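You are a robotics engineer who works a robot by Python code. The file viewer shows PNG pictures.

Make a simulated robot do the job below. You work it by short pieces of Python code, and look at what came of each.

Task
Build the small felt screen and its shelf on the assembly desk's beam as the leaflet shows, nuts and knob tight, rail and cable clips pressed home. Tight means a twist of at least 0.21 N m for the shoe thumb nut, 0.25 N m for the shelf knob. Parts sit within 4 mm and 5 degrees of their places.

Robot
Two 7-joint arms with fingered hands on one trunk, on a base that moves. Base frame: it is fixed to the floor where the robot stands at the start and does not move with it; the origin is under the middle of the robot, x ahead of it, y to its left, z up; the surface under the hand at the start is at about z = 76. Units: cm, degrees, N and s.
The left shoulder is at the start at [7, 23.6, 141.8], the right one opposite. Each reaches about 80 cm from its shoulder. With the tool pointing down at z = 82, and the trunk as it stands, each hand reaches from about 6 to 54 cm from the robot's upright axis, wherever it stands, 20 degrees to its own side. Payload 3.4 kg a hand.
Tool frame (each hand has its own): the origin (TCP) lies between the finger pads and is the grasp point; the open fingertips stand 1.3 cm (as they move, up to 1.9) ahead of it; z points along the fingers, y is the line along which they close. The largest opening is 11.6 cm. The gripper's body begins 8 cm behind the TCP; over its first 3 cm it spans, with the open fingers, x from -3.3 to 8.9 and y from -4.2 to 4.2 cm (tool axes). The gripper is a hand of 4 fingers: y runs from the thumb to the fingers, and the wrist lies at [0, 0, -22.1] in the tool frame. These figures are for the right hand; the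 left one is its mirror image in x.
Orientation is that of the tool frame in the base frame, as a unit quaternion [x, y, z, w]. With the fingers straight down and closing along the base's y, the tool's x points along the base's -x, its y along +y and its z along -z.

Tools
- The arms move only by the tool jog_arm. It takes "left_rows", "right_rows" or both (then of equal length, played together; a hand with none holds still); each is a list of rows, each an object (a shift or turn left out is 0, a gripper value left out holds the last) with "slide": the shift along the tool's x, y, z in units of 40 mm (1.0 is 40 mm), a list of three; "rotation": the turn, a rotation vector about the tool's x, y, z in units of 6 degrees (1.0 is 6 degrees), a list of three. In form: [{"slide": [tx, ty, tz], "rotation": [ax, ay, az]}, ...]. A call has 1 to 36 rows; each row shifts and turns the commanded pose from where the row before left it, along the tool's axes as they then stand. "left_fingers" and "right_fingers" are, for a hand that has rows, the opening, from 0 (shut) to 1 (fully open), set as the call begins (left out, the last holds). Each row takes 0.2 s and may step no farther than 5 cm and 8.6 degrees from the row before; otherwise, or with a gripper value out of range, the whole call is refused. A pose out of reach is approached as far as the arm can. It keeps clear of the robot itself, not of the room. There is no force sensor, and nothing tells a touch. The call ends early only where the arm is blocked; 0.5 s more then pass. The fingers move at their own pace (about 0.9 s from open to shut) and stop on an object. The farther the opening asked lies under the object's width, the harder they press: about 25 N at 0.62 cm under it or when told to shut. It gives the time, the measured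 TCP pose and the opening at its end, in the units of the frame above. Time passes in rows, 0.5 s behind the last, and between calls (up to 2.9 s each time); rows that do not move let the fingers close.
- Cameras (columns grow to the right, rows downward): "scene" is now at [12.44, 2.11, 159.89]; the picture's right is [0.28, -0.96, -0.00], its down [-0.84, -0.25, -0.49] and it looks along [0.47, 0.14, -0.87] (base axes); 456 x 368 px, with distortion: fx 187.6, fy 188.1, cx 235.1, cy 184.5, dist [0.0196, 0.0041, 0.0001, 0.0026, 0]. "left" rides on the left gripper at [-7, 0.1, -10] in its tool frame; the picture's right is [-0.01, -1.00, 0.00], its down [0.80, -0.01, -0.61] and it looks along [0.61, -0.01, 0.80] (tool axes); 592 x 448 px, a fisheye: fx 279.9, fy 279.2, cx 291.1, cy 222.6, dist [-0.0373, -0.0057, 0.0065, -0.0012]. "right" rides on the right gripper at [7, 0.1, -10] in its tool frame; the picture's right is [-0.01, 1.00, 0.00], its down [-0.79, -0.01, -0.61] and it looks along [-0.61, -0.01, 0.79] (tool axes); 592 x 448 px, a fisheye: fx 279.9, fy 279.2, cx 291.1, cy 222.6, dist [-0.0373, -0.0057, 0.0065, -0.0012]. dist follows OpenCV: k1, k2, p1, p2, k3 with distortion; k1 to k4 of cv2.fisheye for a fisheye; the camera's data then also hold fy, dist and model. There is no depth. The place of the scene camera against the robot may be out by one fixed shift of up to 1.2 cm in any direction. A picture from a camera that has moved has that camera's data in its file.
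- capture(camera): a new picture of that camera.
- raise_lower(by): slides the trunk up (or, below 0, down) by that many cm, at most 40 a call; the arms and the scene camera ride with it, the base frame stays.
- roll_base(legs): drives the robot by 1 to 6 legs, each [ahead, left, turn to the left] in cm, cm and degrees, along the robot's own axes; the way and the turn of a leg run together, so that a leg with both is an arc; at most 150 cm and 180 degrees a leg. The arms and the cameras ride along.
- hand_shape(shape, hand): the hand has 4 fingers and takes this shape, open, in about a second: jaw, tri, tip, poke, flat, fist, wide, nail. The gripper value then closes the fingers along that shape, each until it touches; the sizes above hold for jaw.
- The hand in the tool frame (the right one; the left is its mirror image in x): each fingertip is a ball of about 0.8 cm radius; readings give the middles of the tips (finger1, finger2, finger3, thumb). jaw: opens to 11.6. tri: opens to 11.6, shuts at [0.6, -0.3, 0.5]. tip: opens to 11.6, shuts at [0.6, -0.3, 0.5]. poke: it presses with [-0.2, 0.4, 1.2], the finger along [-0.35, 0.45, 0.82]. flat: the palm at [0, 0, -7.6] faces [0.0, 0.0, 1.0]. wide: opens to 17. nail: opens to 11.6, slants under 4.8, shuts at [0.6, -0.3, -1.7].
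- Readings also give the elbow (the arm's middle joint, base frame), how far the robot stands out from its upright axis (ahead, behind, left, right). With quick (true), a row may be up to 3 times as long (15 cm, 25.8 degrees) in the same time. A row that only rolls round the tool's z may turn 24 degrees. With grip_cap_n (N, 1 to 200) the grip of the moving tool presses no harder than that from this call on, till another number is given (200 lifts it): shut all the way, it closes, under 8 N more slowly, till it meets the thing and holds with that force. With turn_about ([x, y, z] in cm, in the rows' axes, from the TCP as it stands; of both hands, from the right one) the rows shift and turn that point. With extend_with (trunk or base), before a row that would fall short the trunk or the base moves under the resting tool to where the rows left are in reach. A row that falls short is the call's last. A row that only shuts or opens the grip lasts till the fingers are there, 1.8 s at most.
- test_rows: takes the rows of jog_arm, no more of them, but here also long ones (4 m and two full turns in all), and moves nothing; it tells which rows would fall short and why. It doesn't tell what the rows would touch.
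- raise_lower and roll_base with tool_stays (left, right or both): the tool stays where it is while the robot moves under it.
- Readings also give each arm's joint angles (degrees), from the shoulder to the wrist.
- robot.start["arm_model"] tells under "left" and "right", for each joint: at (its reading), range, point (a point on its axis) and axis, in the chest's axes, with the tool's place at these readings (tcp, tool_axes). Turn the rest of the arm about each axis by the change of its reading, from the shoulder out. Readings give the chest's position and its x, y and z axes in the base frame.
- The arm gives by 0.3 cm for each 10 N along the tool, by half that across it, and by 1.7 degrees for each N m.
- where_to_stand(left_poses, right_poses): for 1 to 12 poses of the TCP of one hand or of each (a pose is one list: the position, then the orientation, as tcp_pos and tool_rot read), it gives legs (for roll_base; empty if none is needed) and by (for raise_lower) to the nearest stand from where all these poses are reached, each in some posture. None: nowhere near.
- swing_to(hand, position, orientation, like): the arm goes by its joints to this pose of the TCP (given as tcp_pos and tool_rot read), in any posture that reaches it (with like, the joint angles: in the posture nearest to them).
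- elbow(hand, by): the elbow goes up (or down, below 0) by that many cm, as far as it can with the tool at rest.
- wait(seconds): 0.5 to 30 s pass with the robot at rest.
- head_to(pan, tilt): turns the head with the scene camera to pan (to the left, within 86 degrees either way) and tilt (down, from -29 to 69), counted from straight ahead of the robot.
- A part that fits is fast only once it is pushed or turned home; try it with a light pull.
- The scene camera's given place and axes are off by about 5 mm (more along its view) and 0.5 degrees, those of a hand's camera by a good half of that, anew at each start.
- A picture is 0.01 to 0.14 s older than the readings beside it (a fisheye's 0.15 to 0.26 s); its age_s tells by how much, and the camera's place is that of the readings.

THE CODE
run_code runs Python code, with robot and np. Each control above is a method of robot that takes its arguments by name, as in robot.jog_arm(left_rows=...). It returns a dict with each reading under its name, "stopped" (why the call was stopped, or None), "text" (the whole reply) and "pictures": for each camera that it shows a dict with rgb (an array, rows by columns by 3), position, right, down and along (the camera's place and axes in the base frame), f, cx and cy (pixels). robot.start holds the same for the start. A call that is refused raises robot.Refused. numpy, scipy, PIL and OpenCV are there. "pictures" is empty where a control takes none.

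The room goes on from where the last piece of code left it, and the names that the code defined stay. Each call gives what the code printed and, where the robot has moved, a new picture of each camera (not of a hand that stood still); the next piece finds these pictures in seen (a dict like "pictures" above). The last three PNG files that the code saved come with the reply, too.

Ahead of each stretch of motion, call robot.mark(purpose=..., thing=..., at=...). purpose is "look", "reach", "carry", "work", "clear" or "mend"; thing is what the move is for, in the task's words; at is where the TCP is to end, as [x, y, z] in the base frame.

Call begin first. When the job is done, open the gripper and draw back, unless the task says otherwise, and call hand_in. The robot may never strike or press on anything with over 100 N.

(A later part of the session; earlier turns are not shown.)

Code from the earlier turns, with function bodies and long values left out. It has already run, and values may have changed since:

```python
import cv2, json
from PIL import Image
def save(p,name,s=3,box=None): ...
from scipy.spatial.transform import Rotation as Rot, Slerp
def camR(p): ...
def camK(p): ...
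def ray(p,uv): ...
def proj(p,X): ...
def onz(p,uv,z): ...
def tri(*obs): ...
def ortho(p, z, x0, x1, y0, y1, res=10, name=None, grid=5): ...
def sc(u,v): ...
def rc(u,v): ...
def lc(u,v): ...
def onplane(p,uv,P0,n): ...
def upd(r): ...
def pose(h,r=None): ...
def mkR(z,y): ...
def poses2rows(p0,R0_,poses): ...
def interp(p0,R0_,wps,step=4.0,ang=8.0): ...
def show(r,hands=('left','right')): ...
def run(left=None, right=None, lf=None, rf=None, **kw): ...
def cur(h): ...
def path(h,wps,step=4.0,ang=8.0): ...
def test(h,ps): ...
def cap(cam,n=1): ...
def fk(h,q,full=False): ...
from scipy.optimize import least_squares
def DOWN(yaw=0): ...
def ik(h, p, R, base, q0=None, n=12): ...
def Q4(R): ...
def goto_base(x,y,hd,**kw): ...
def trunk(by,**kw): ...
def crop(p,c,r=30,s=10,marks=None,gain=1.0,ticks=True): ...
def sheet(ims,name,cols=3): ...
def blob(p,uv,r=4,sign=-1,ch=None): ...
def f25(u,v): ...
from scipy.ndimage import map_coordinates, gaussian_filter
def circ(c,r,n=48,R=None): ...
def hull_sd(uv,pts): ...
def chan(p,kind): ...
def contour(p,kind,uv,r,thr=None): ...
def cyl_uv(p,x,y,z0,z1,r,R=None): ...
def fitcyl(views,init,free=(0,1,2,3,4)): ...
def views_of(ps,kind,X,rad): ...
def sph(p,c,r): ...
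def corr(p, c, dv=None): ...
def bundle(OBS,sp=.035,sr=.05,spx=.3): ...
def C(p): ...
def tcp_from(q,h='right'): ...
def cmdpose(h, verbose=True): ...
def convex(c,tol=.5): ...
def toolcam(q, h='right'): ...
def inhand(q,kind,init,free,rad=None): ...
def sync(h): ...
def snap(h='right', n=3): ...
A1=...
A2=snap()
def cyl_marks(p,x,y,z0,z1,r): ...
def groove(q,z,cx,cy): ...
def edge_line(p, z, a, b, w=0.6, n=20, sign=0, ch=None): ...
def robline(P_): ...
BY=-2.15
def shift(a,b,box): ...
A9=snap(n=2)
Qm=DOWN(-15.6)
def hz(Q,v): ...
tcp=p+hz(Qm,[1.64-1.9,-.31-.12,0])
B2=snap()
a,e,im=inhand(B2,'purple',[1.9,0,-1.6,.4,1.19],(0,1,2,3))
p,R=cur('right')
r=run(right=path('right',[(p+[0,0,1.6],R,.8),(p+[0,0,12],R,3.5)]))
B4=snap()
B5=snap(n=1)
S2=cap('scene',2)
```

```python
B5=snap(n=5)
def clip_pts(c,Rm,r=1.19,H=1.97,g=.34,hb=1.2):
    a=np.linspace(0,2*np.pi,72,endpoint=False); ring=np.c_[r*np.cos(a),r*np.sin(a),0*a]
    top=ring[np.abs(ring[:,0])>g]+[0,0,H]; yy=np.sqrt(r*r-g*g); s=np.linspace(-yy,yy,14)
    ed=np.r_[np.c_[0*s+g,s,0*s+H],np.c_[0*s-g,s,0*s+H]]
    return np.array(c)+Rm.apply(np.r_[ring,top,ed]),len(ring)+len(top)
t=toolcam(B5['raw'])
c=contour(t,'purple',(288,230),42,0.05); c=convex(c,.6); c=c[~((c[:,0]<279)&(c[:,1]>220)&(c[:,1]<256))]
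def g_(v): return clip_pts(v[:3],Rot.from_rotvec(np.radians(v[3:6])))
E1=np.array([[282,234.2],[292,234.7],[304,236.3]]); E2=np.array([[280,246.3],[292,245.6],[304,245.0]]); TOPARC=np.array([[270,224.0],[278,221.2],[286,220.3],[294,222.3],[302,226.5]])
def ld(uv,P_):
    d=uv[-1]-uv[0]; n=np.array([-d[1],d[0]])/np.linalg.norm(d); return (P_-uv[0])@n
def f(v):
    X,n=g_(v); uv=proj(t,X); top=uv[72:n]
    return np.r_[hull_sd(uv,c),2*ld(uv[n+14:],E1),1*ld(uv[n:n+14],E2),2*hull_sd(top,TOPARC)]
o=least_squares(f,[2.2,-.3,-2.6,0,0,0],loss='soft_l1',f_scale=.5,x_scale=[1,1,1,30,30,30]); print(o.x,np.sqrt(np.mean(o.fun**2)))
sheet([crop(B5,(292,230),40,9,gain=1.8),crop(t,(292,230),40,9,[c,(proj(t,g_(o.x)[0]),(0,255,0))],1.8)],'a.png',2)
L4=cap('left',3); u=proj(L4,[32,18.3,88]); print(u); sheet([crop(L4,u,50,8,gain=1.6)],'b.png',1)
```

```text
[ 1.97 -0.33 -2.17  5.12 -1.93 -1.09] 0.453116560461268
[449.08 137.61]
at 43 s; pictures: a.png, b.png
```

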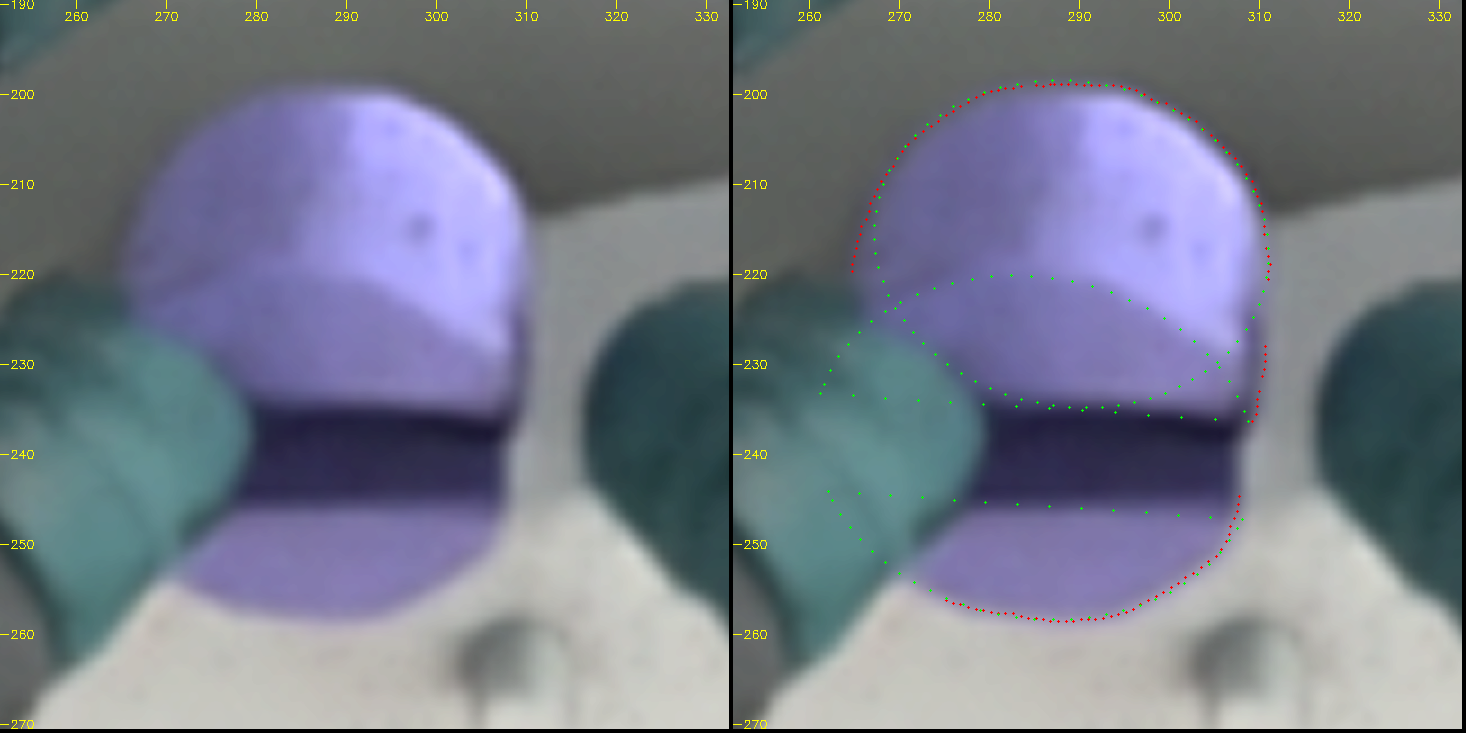

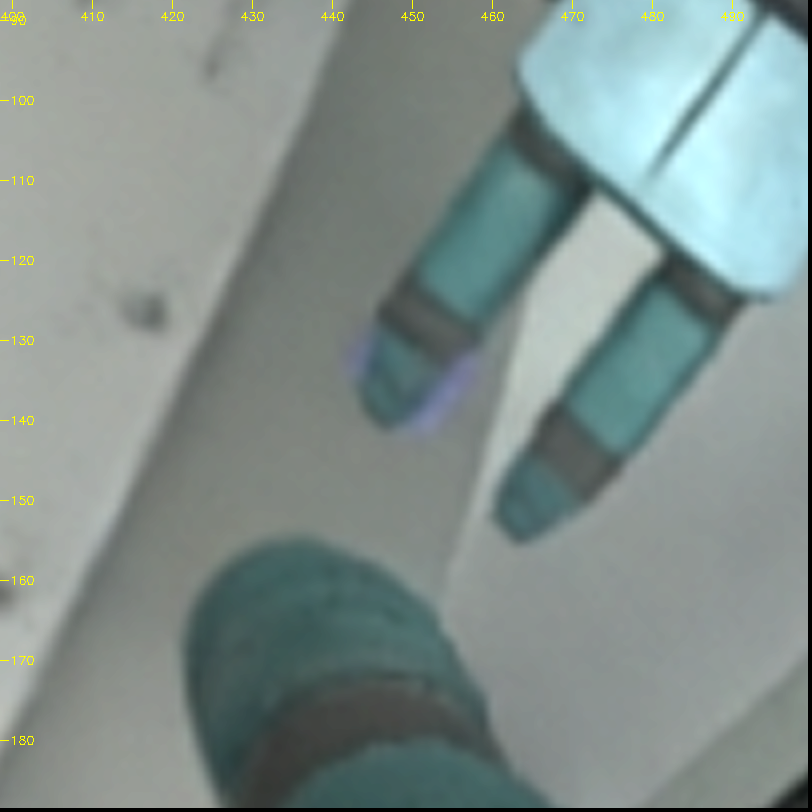

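```python
P1=[(A1,(238.2,87.0)),(A2,(298.2,178.8)),(A9,(296.6,207.3))]
X,e=tri(*P1); print(X,e)
sheet([crop(A9,(297,203),16,12,[cyl_marks(A9,X[0],X[1],85.05,X[2],.35)],1.9),crop(B5,(308,267),16,12,[cyl_marks(B5,X[0],X[1],85.05,X[2],.35)],1.25),crop(B5,(308,267),16,12,None,1.25)],'a.png',3)
print(proj(B5,X))
```

```text
[37.87 17.46 86.18] [[0.7, -0.4], [-0.9, 0.2], [0.1, 0.2]]
[310.06 272.13]
at 43 s; pictures: a.png
```

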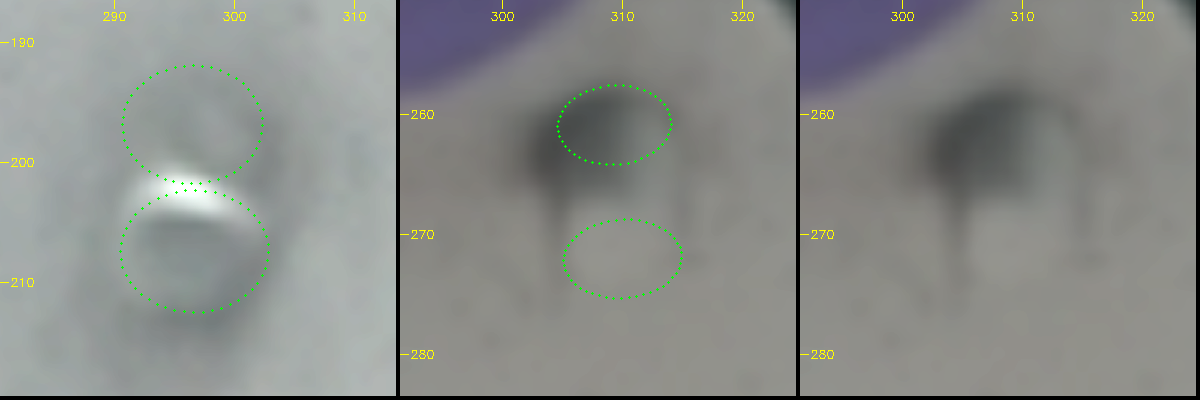

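```python
pin1=np.array([37.87,17.46,86.15])
Qp=Rot.from_euler('z',-1.5,degrees=True)*Rot.from_euler('x',-3,degrees=True)*DOWN()
off=hz(Qp,[1.97,-.36,-2.17]); x,y=pin1[:2]-off[:2]
robot.mark(purpose='mend',thing='cable clip',at=[x,y,87.3])
r=run(right=path('right',[(cur('right')[0]+[.6,0,0],DOWN(-14.5),.6),([x-.5,y,89.3],Qp,1.3),([x,y,88.8],Qp,.6)],ang=3)); print(r['right_fingertips'])
B6=snap(n=2); sheet([crop(B5,(292,220),45,7,gain=1.6),crop(B6,(292,220),45,7,[cyl_marks(B6,*pin1[:2],85.1,86.15,.35)],gain=1.6)],'a.png',2)
print(shift(B5,B6,(281,225,308,260)))
```

```text
right at [35.93 17.96 88.82] err [ 0.02 -0.02  0.02] roterr [0.14 0.08 0.12] w 1.58 q [46.2, 13.5, -92.1, 114.2, 47.3, -98.5, 25.5]
[[1.81, 1.63, 0.41], [-1.86, 1.56, 0.34], [-1.92, -1.6, 0.5], [1.89, -1.59, 0.5]]
(array([1.28, 1.03]), np.float32(0.93))
at 45 s; pictures: scene, right, a.png
```

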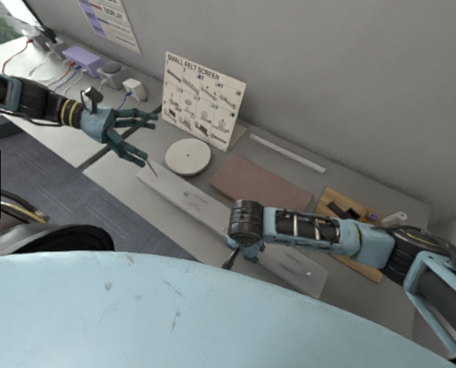

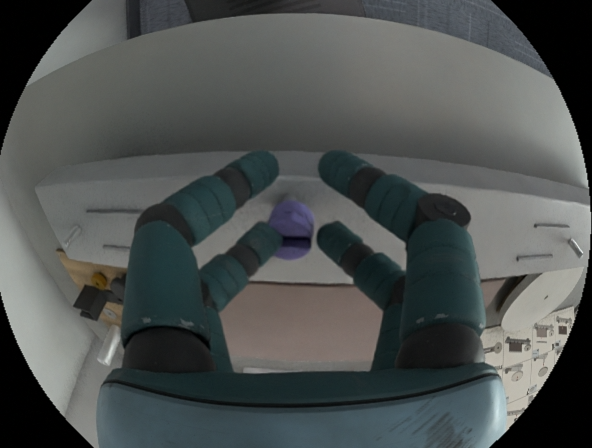

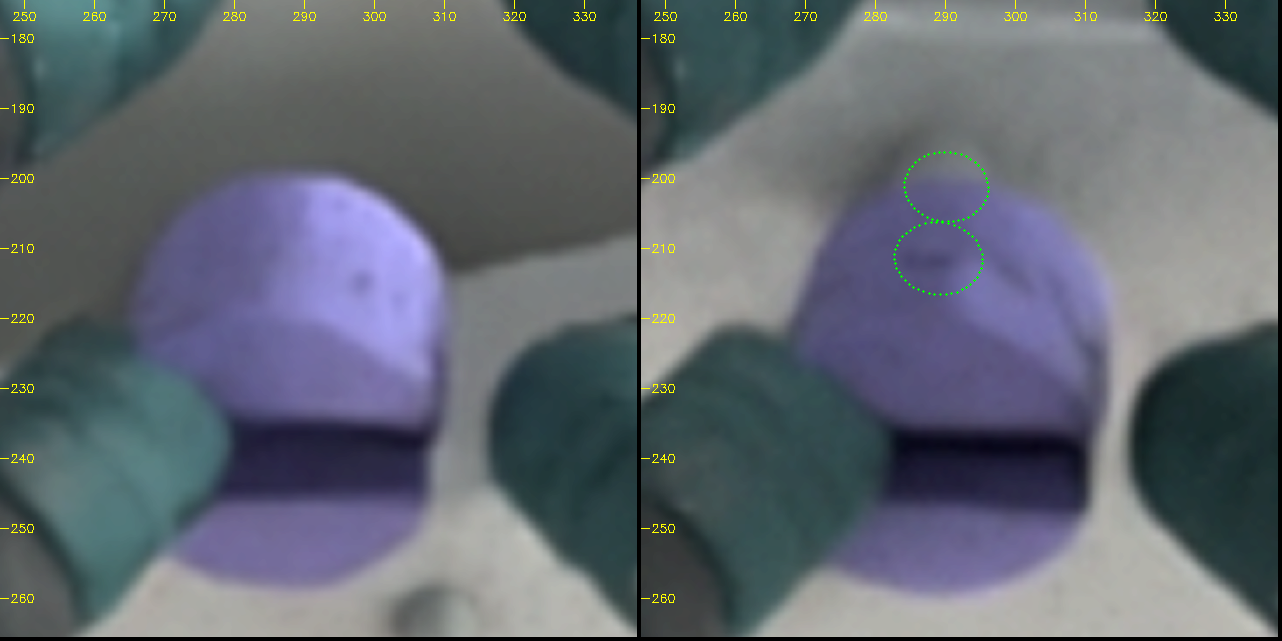

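```python
y-=0.11; x-=0.02
r=run(right=path('right',[([x,y,88.6],Qp,.3),([x,y,87.55],Qp,.27)])); print(r['right_fingertips'])
B7=snap(n=2); sheet([crop(B6,(292,220),45,7,gain=1.6),crop(B7,(292,220),45,7,[cyl_marks(B7,*pin1[:2],85.3,87.27,1.19)],gain=1.6)],'a.png',2)
print(shift(B6,B7,(283,225,310,260)))
```

```text
right at [36.06 17.91 87.77] err [0.17 0.04 0.22] roterr [-0.09 -0.04  0.01] w 1.68 q [45.6, 13.5, -93.1, 112.9, 46.1, -97.3, 25.1]
[[1.81, 1.63, 0.41], [-1.86, 1.56, 0.34], [-1.84, -1.74, 0.39], [1.89, -1.59, 0.5]]
(array([-3.42,  3.7 ]), np.float32(0.88))
at 47 s; pictures: scene, right, a.png
```

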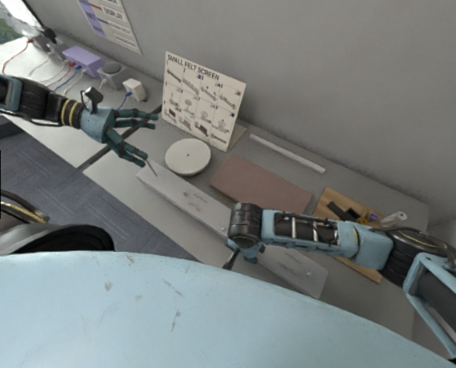

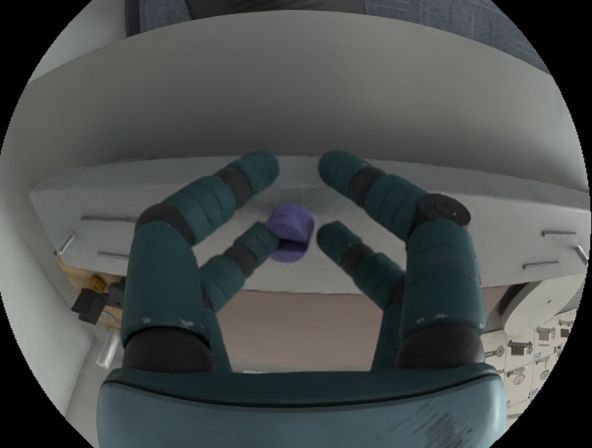

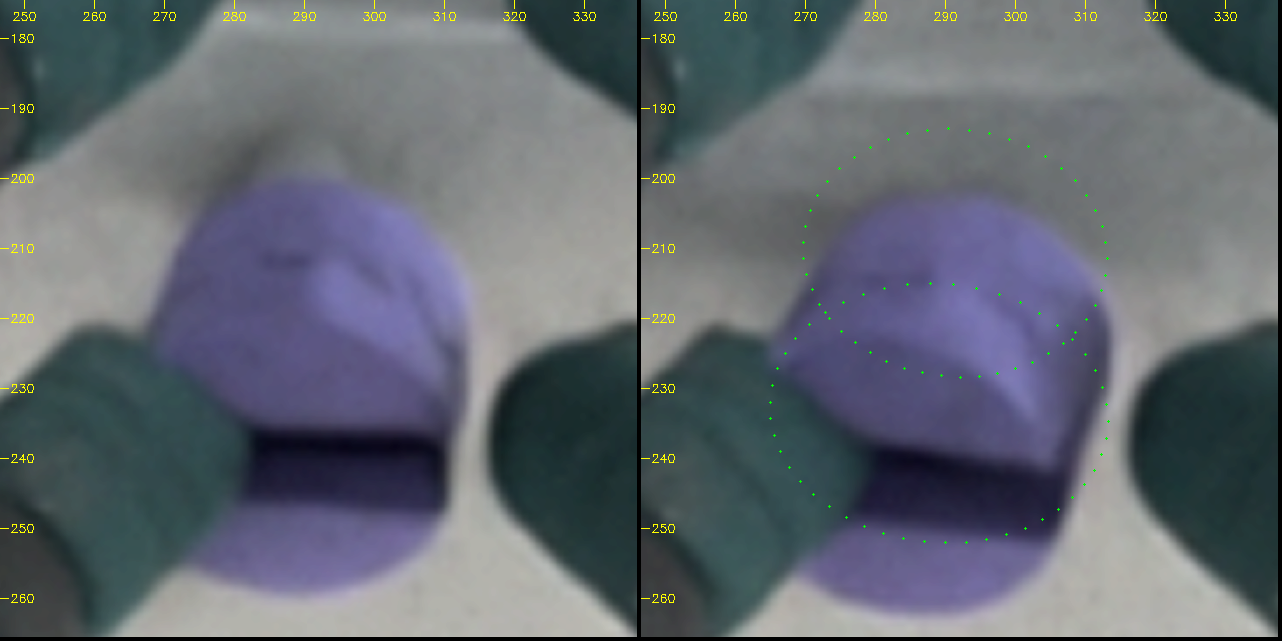

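```python
B7=snap(n=5); print(B7['tcp'],cur('right')[0])
c=contour(B7,'purple',(290,232),42,0.05); c=convex(c,.6); c=c[~((c[:,0]<279)&(c[:,1]>222)&(c[:,1]<258))]
E1=np.array([[282,238.3],[293,239.8],[304,241.6]]); E2=np.array([[278,249.2],[291,250.5],[303,251.8]]); TOPARC=np.array([[272,224.5],[280,223.5],[288,224.3],[296,228],[302,234]])
def f(v,zp=None):
    X,n=g_(v); uv=proj(B7,X); top=uv[72:n]
    return np.r_[hull_sd(uv,c),2*ld(uv[n+14:],E1),2*ld(uv[n:n+14],E2),2*hull_sd(top,TOPARC),0 if zp is None else (v[2]-zp)*100]
for zp in (None,85.5,85.8,86.15):
    o=least_squares(f,[37.9,17.5,85.8,0,0,0],args=(zp,),loss='soft_l1',f_scale=.5,x_scale=[1,1,1,30,30,30]); print(zp,o.x,np.sqrt(np.mean(o.fun**2)))
    if zp is None: ob=o
sheet([crop(B7,(292,225),45,8,gain=1.8),crop(B7,(292,225),45,8,[c,(proj(B7,g_(ob.x)[0]),(0,255,0))],1.8)],'a.png',2)
print(robline(edge_line(B7,85.15,(36.2,13),(36.3,15.5),.5))[0]@[14,1],robline(edge_line(B6,85.15,(36.2,13),(36.3,15.5),.5))[0]@[14,1],35.7+14*.0375)
for q in (B6,B7): print(edge_line(q,85.15,(36.36,16.9),(36.39,17.9),.5,5)[:,0],edge_line(q,85.15,(45.1,15.5),(45.25,19.5),.6,5)[:,0])
```

```text
[36.04 17.85 87.8 ] [35.89 17.87 87.55]
None [38.09 17.49 85.97 11.37 -5.1  -1.48] 0.5621591788922784
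85.5 [38.19 17.49 85.81 10.94 -3.77 -0.63] 2.751533055594678
85.8 [38.18 17.49 85.82 10.97 -3.81 -0.63] 0.6165060441109103
86.15 [38.   17.5  86.09 11.84 -5.97 -1.35] 0.8810926121408279
36.27425135588092 36.1307676087781 36.225
[36.13 36.14 36.12 36.12 36.15] [44.94 45.05 45.06 45.04 45.14]
[36.48 36.49 36.47 36.46 36.47] [45.06 45.07 45.17 45.14 45.24]
at 48 s; pictures: a.png
```

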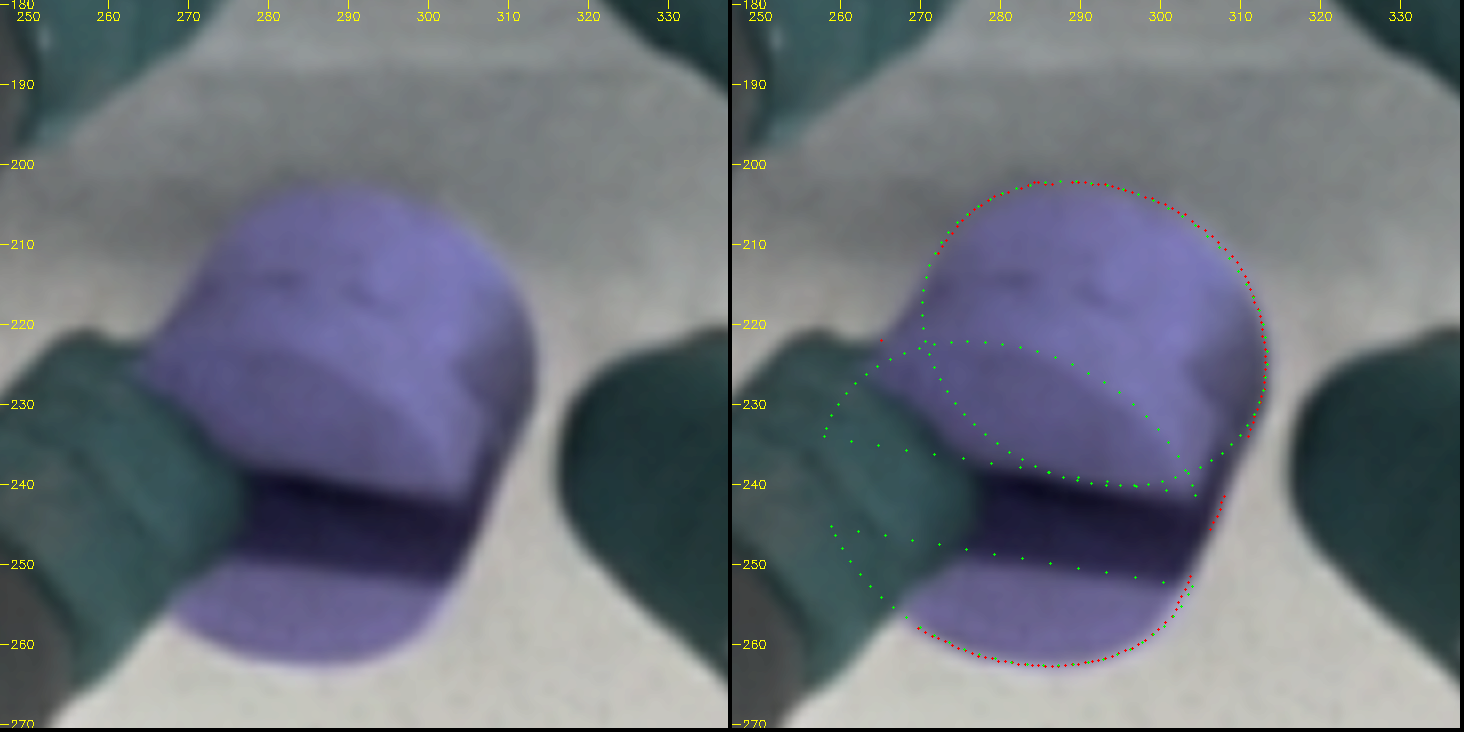

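```python
relp=B7['R'].inv().apply(ob.x[:3]-B7['tcp']); relR=B7['R'].inv()*Rot.from_rotvec(np.radians(ob.x[3:]))
want=Rot.from_euler('z',BY,degrees=True)*Rot.from_euler('xy',[1.5,-2],degrees=True)
Qp=want*relR.inv(); bias=np.array([.12,0,0])
tc=np.array([37.87,17.46,86.5])-Qp.apply(relp)-bias; print(tc,np.degrees((Qp*DOWN().inv()).as_rotvec()))
p,R=cur('right')
r=run(right=path('right',[(p+[0,0,.7],R,.4),(tc,Qp,.3)],ang=3)); print(r['right_fingertips'])
B8=snap(n=4); print(B8['tcp'])
X,n=clip_pts(B8['tcp']+B8['R'].apply(relp),B8['R']*relR)
sheet([crop(B8,(292,220),45,8,gain=1.8),crop(B8,(292,220),45,8,[(proj(B8,X),(255,0,0)),cyl_marks(B8,*pin1[:2],85.1,86.15,.35)],1.8)],'a.png',2)
```

```text
[35.82 18.16 88.35] [-13.     2.98  -2.17]
right at [35.82 18.27 88.52] err [-0.    0.11  0.17] roterr [ 0.14  0.1  -0.14] w 1.63 q [47.4, 6.3, -91.7, 103.4, 55.1, -104.0, 24.7]
[[1.81, 1.63, 0.41], [-1.86, 1.56, 0.34], [-1.9, -1.56, 0.42], [1.89, -1.59, 0.5]]
[35.85 18.26 88.59]
at 49 s; pictures: scene, right, a.png
```

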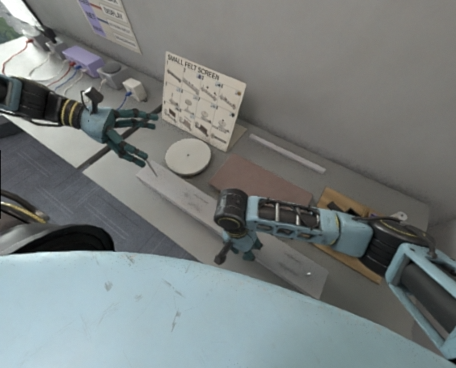

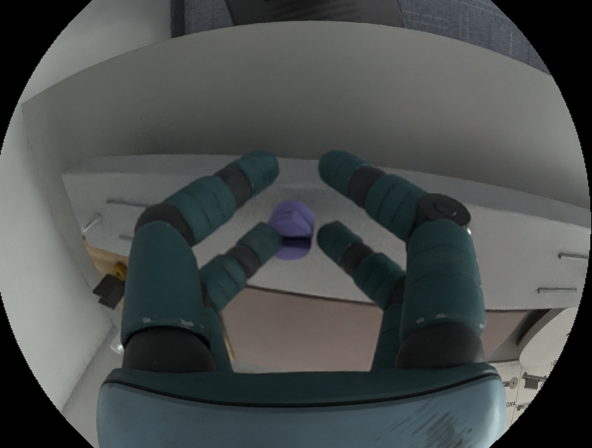

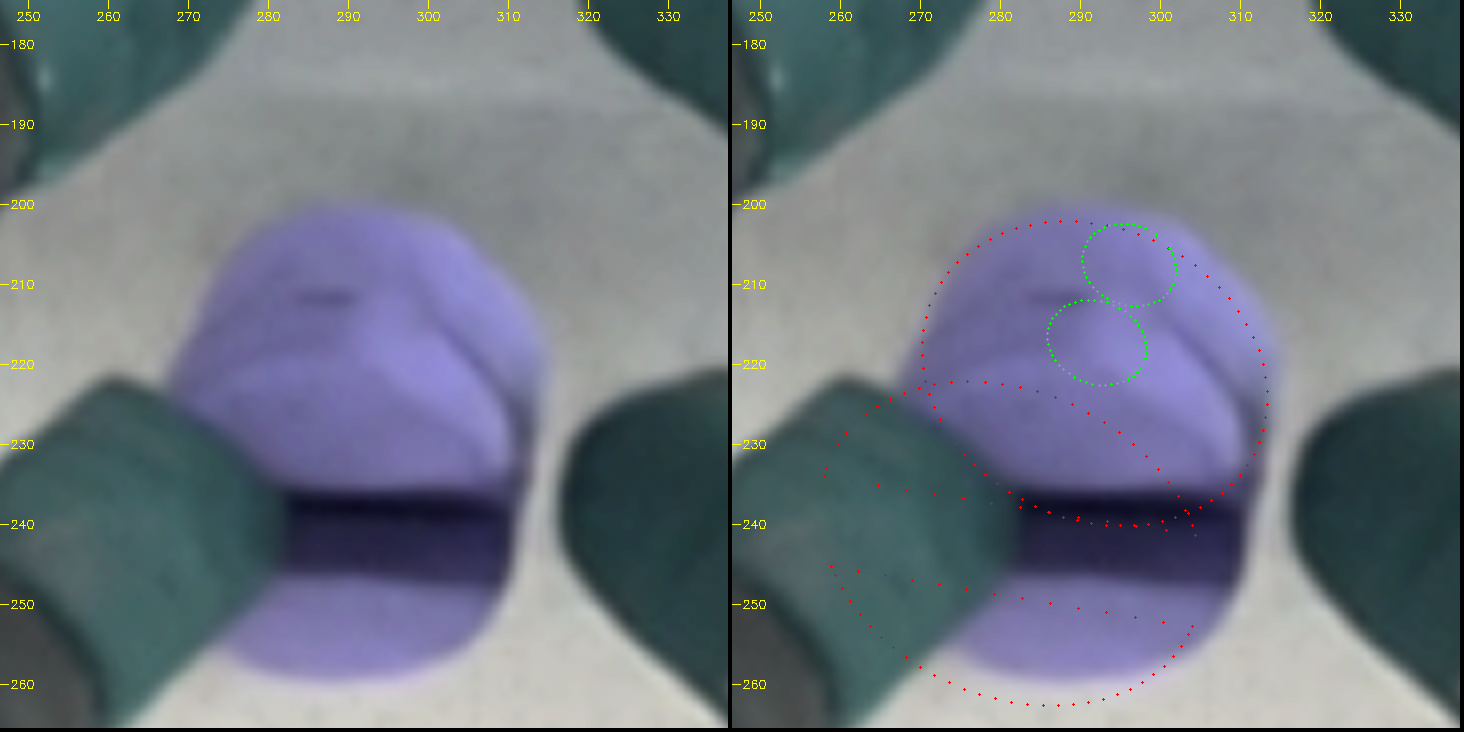

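```python
print(cmdpose('right'),cur('right')[0])
c=contour(B8,'purple',(290,230),42,0.05); c=convex(c,.6); c=c[~((c[:,0]<282)&(c[:,1]>221)&(c[:,1]<256))]
E1=np.array([[285,235.8],[296,235.8],[307,236.3]]); E2=np.array([[284,246.6],[296,246.7],[307,247.9]]); TOPARC=np.array([[273,224.5],[280,221.3],[288,221.0],[296,225],[303,231]])
t=toolcam(B8['raw'])
def f(v,zp=None):
    X,n=g_(v); uv=proj(t,X); top=uv[72:n]
    return np.r_[hull_sd(uv,c),2*ld(uv[n+14:],E1),2*ld(uv[n:n+14],E2),1*hull_sd(top,TOPARC),0 if zp is None else (v[2]-zp)*100]
for zp in (None,-1.9,-2.1,-2.3):
    o=least_squares(f,[2,-.3,zp or -2.1,5,0,0],args=(zp,),loss='soft_l1',f_scale=.5,x_scale=[1,1,1,30,30,30]); print(zp,o.x,np.sqrt(np.mean(o.fun**2)),'world',B8['tcp']+hz(B8['R'],o.x[:3]))
    if zp is None: ob=o
def prof(q,y,x0,x1,z=85.15):
    xs=np.arange(x0,x1,.02); v=0
    for dy in np.linspace(-.6,.6,7):
        uv=proj(q,np.c_[xs+(y+dy-17.5)*.0375,np.full(len(xs),y+dy),np.full(len(xs),z)]); v=v+map_coordinates(q['rgb'].astype(float).mean(2),[uv[:,1],uv[:,0]],order=3)/7
    return xs,v
im=np.full((600,1200,3),255,np.uint8)
for k,(q,yy,col) in enumerate([(A1,20,(255,0,0)),(A2,23,(255,128,0)),(B5,13,(0,160,0)),(B6,17.5,(0,0,255)),(B7,17.5,(160,0,160)),(B8,17.5,(0,0,0))]):
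    for j,(x0,x1) in enumerate([(35.4,37.4),(44.2,46.2)]):
        xs,v=prof(q,yy,x0,x1); v=(v-v.min())/(v.max()-v.min())
        cv2.polylines(im,[np.c_[(xs-x0)*290+j*600,95+k*98-v*85].astype(np.int32)],False,col,1)
for j,x0 in enumerate((35.4,44.2)):
    for xx in np.arange(x0,x0+2,.2): cv2.line(im,(int((xx-x0)*290+j*600),0),(int((xx-x0)*290+j*600),600),(200,200,200),1); cv2.putText(im,'%.1f'%xx,(int((xx-x0)*290+j*600),10),0,.35,(0,0,0),1)
Image.fromarray(im).save('b.png')
sheet([crop(B8,(292,225),45,8,[c,(proj(t,g_(ob.x)[0]),(0,255,0))],1.8)],'a.png',1)
```

```text
[35.86 18.11 88.43] [35.82 18.16 88.35]
None [ 2.02 -0.12 -2.08 10.   -3.47  5.62] 0.33391521889567877 world [37.75 17.59 86.49]
-1.9 [ 1.94 -0.12 -1.95 10.45 -4.51  5.23] 0.6033327501147229 world [37.67 17.63 86.62]
-2.1 [ 2.04 -0.12 -2.1   9.94 -3.33  5.72] 0.3332173774433038 world [37.76 17.59 86.47]
-2.3 [ 2.11 -0.12 -2.22  9.61 -2.41  6.27] 0.7786610844349707 world [37.83 17.55 86.35]
at 49 s; pictures: scene, b.png, a.png
```

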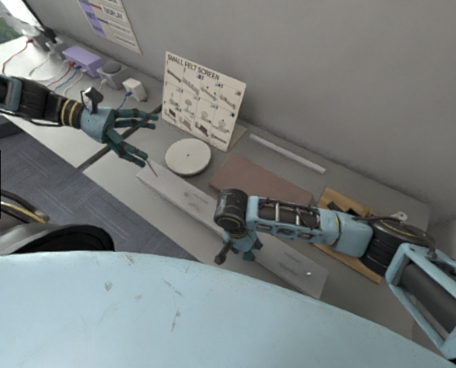

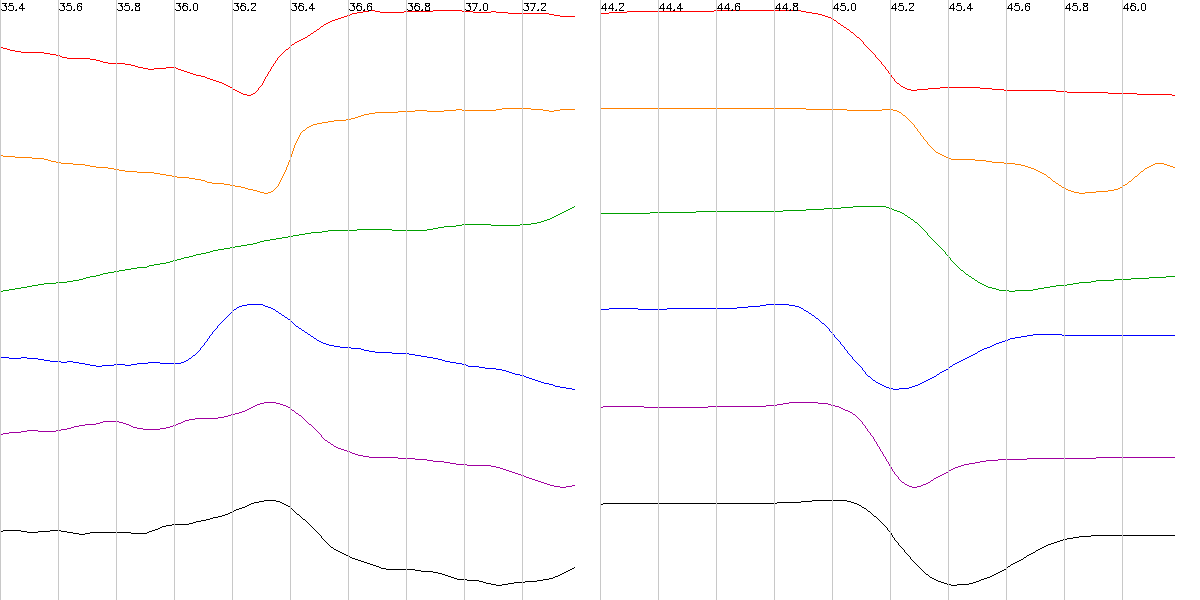

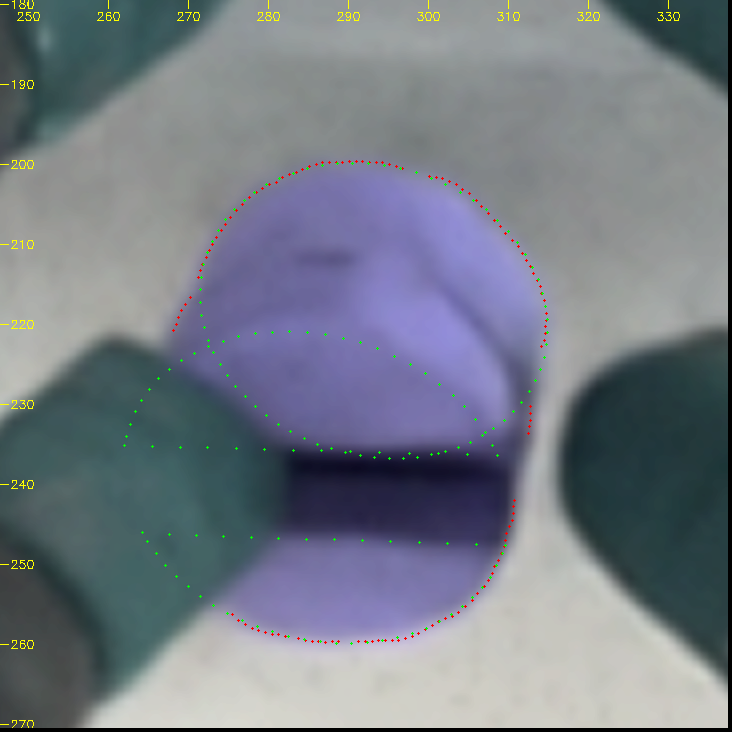

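```python
sync('right'); p,R=cur('right')
piv=np.array([37.75,17.59,86.49])-B8['tcp']
dR=Rot.from_rotvec(np.radians([1.5,0,-4])); Qp=dR*R
tc=p+piv-dR.apply(piv)+[.09,-.11,0]
r=run(right=path('right',[(tc,Qp,.3),(tc+[0,0,-.95],Qp,.2)],ang=3)); print(r['right_fingertips'])
B9=snap(n=3); print(B9['tcp'])
print(shift(B8,B9,(285,225,310,260)))
sheet([crop(B8,(292,220),45,8,gain=1.8),crop(B9,(292,220),45,8,[cyl_marks(B9,*pin1[:2],85.3,87.27,1.19)],1.8)],'a.png',2)
```

```text
right at [35.91 18.06 87.49] err [-0.09 -0.02 -0.01] roterr [-0.09  0.1  -0.1 ] w 1.62 q [46.1, 7.8, -91.5, 103.4, 53.6, -102.0, 27.1]
[[1.81, 1.63, 0.41], [-1.86, 1.56, 0.34], [-1.9, -1.56, 0.42], [1.89, -1.59, 0.5]]
[35.98 18.06 87.54]
(array([-0.16, -0.68]), np.float32(0.96))
at 51 s; pictures: scene, right, a.png
```

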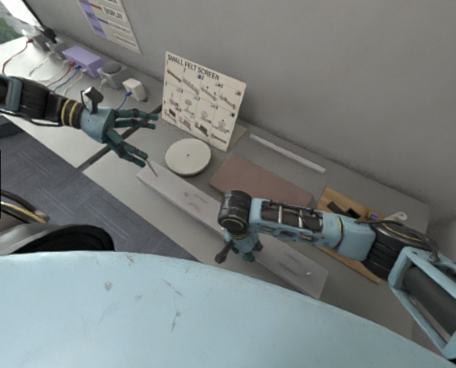

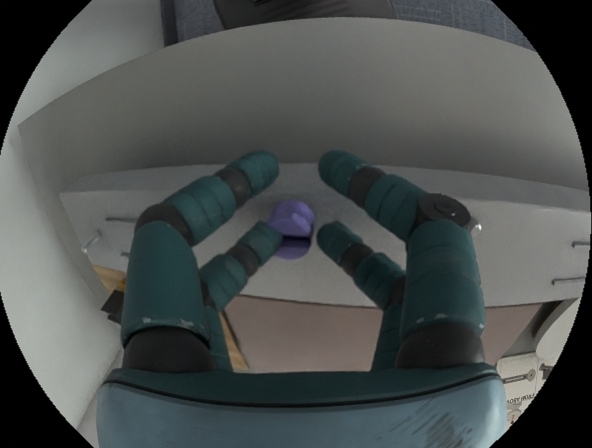

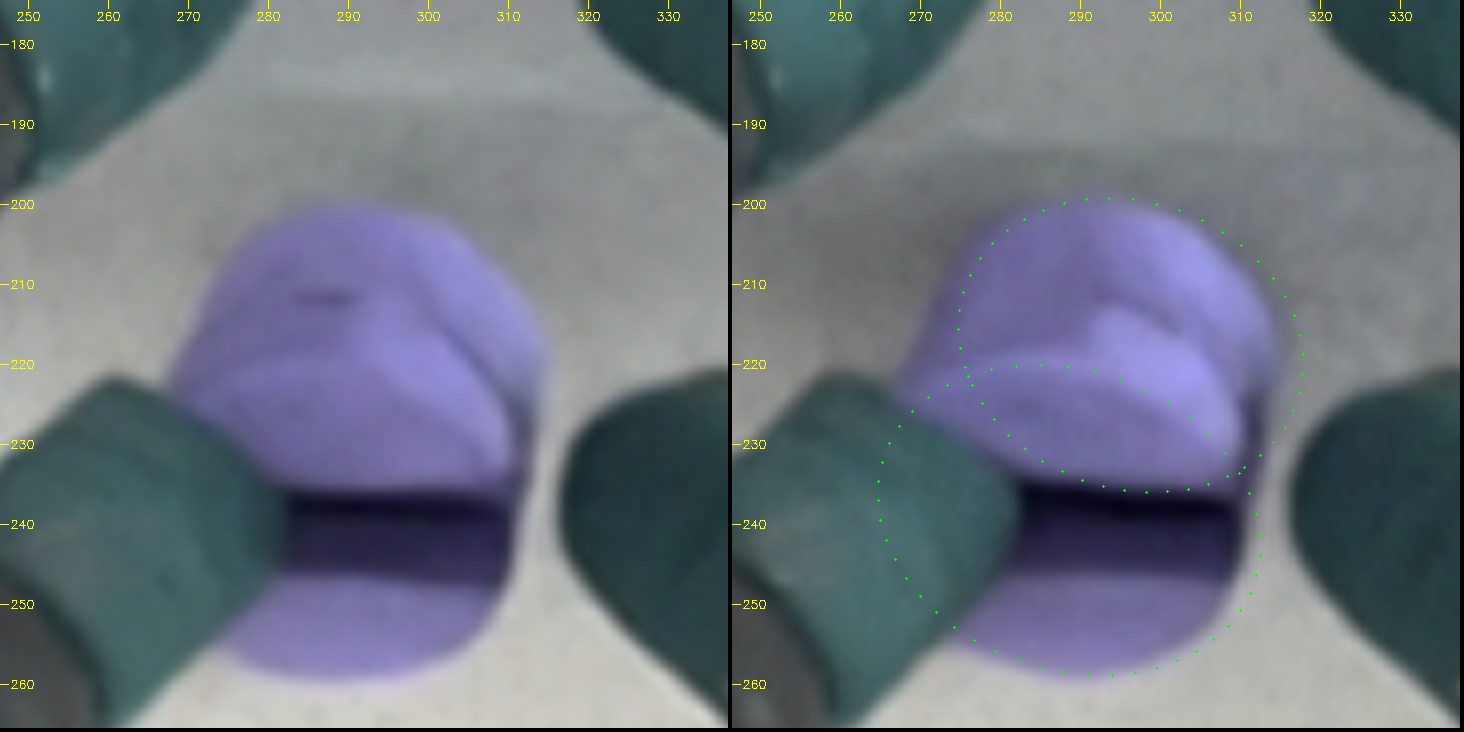

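```python
p,R=cur('right')
r=run(right=path('right',[(p+[0,.05,-.3],R,.2)]))
p,R=cur('right')
r=run(right=[(p,R)]*6,rf=0.34); print(r['right_fingertips'])
B10=snap(n=1)
sheet([crop(B9,(292,220),55,6,gain=1.8),crop(B10,(292,220),55,6,[cyl_marks(B10,*pin1[:2],85.3,87.27,1.19)],1.8)],'a.png',2)
```

```text
right at [36.05 18.02 87.24] err [ 0.05 -0.11  0.04] roterr [-0.09 -0.02 -0.09] w 1.57 q [45.9, 7.7, -91.7, 102.9, 53.4, -101.7, 26.9]
right at [36.03 18.04 87.2 ] err [ 0.03 -0.09 -0.  ] roterr [-0.09 -0.02 -0.09] w 3.93 q [45.9, 7.7, -91.7, 102.8, 53.3, -101.6, 26.8]
[[1.91, 2.82, 0.44], [-1.86, 2.84, 0.48], [-1.92, -2.85, 0.46], [1.91, -2.72, 0.53]]
at 53 s; pictures: scene, right, a.png
```

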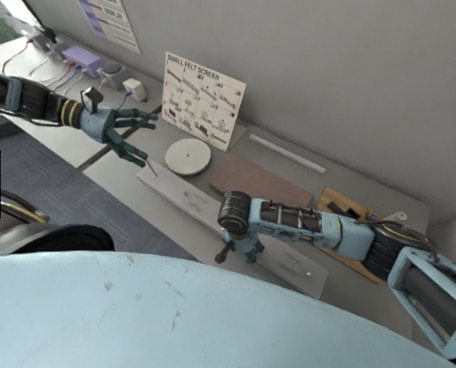

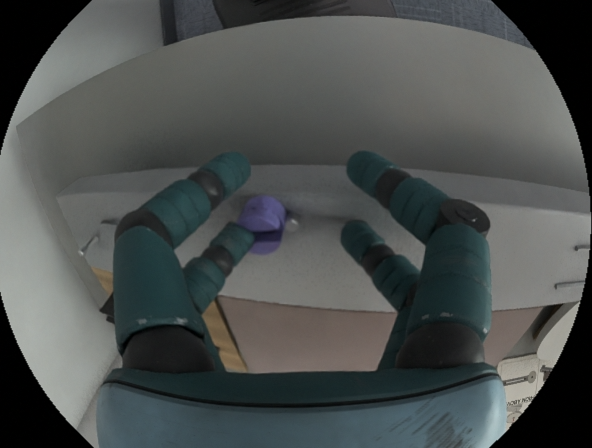

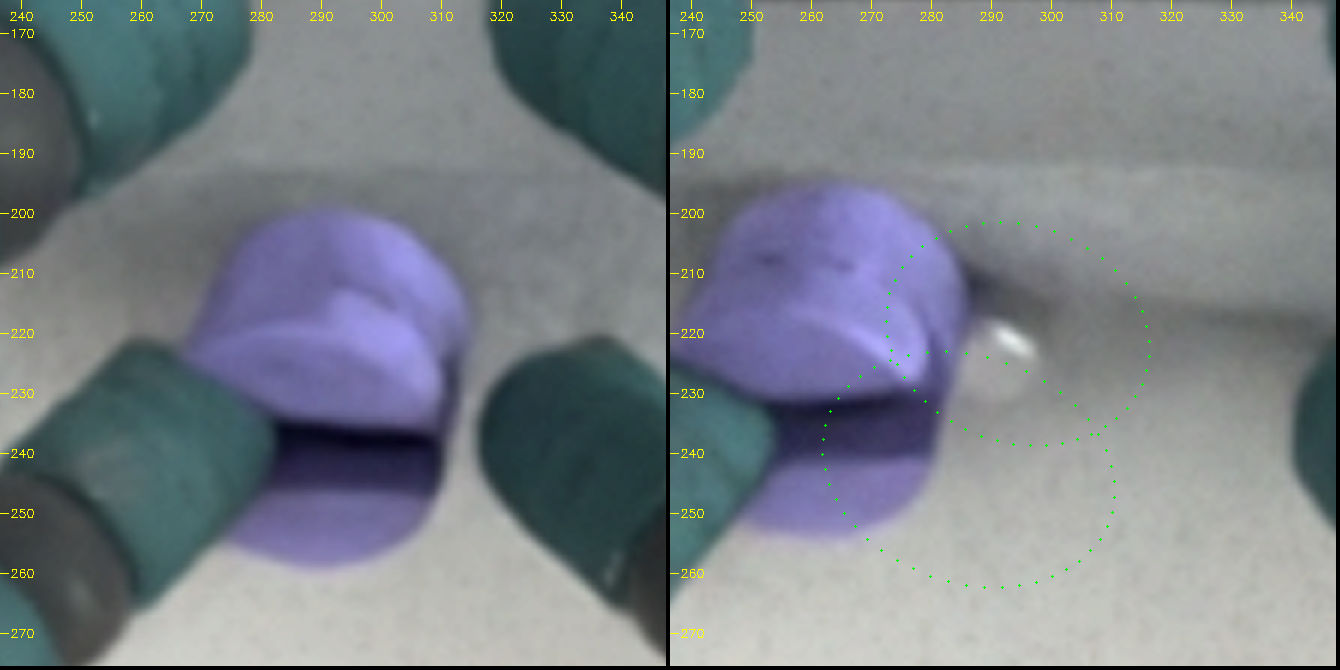

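```python
B10=snap(n=6); print(B10['tcp'],cur('right')[0])
print('pin top seen',onz(B10,(291.8,225.6),86.15),proj(B10,pin1))
sheet([crop(B10,(268,224),36,12,gain=1.8)],'a.png',1)
```

```text
[36.04 18.1  87.21] [36.   18.13 87.2 ]
pin top seen [37.58 17.54 86.15] [290.9  230.22]
at 53 s; pictures: a.png
```

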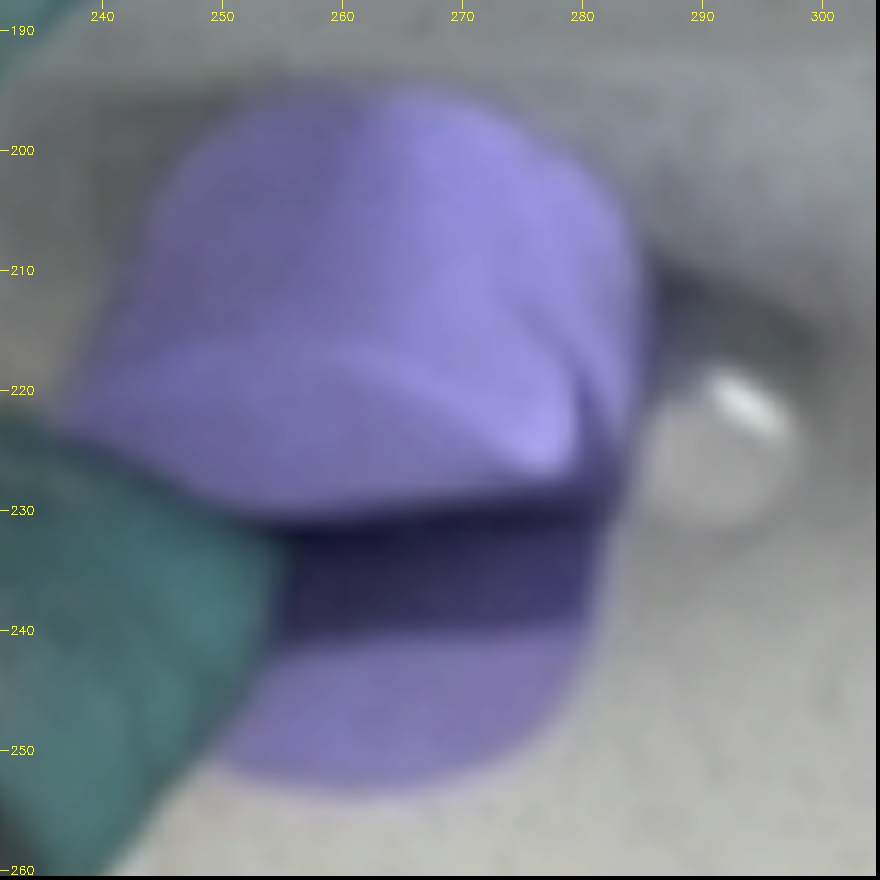

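```python
im=np.full((420,1200,3),255,np.uint8)
for k,(q,yy,col) in enumerate([(B7,17.5,(160,0,160)),(B8,17.5,(0,0,0)),(B9,17.5,(255,0,0)),(B10,18.5,(0,0,255))]):
    for j,(x0,x1) in enumerate([(35.4,37.4),(44.2,46.2)]):
        xs,v=prof(q,yy,x0,x1); v=(v-v.min())/(v.max()-v.min())
        cv2.polylines(im,[np.c_[(xs-x0)*290+j*600,105+k*98-v*85].astype(np.int32)],False,col,1)
for j,x0 in enumerate((35.4,44.2)):
    for xx in np.arange(x0,x0+2,.2): cv2.line(im,(int((xx-x0)*290+j*600),0),(int((xx-x0)*290+j*600),600),(200,200,200),1); cv2.putText(im,'%.1f'%xx,(int((xx-x0)*290+j*600),10),0,.35,(0,0,0),1)
Image.fromarray(im).save('b.png')
print('stud region',shift(B9,B10,(75,225,112,265)),proj(B10,[40,-1.5,86.3])-proj(B9,[40,-1.5,86.3]))
c=contour(B10,'purple',(262,225),42,0.05); c=convex(c,.6); c=c[~((c[:,0]<252)&(c[:,1]>220)&(c[:,1]<252))]
E1=np.array([[258,230.7],[268,229.8],[278,228.6]]); E2=np.array([[256,241.5],[267,240.7],[278,240.0]]); TOPARC=np.array([[243,218.5],[250,216.2],[257,216.0],[265,219.3],[272,224]])
def f(v,zp=None):
    X,n=g_(v); uv=proj(B10,X); top=uv[72:n]
    return np.r_[hull_sd(uv,c),2*ld(uv[n+14:],E1),2*ld(uv[n:n+14],E2),1*hull_sd(top,TOPARC),0 if zp is None else (v[2]-zp)*100]
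for zp in (None,85.1,85.4):
    o=least_squares(f,[37.8,16,zp or 85.3,0,0,0],args=(zp,),loss='soft_l1',f_scale=.5,x_scale=[1,1,1,30,30,30]); print(zp,o.x,np.sqrt(np.mean(o.fun**2)))
    if zp is None: ob=o
sheet([crop(B10,(272,224),40,9,[c,(proj(B10,g_(ob.x)[0]),(0,255,0)),(cyl_uv(B10,37.87,17.46,85.1,86.15,.35),(0,255,255))],1.8)],'a.png',1)
```

```text
stud region (array([-3.18,  3.  ]), np.float32(0.75)) [-2.24  1.53]
None [37.33 15.96 85.32 -2.12  4.18  6.47] 0.6314350410469307
85.1 [37.45 15.9  85.12 -2.2   5.15  6.48] 0.806133252851547
85.4 [37.29 15.99 85.4  -1.94  3.82  6.56] 0.6261618244799949
at 53 s; pictures: b.png, a.png
```

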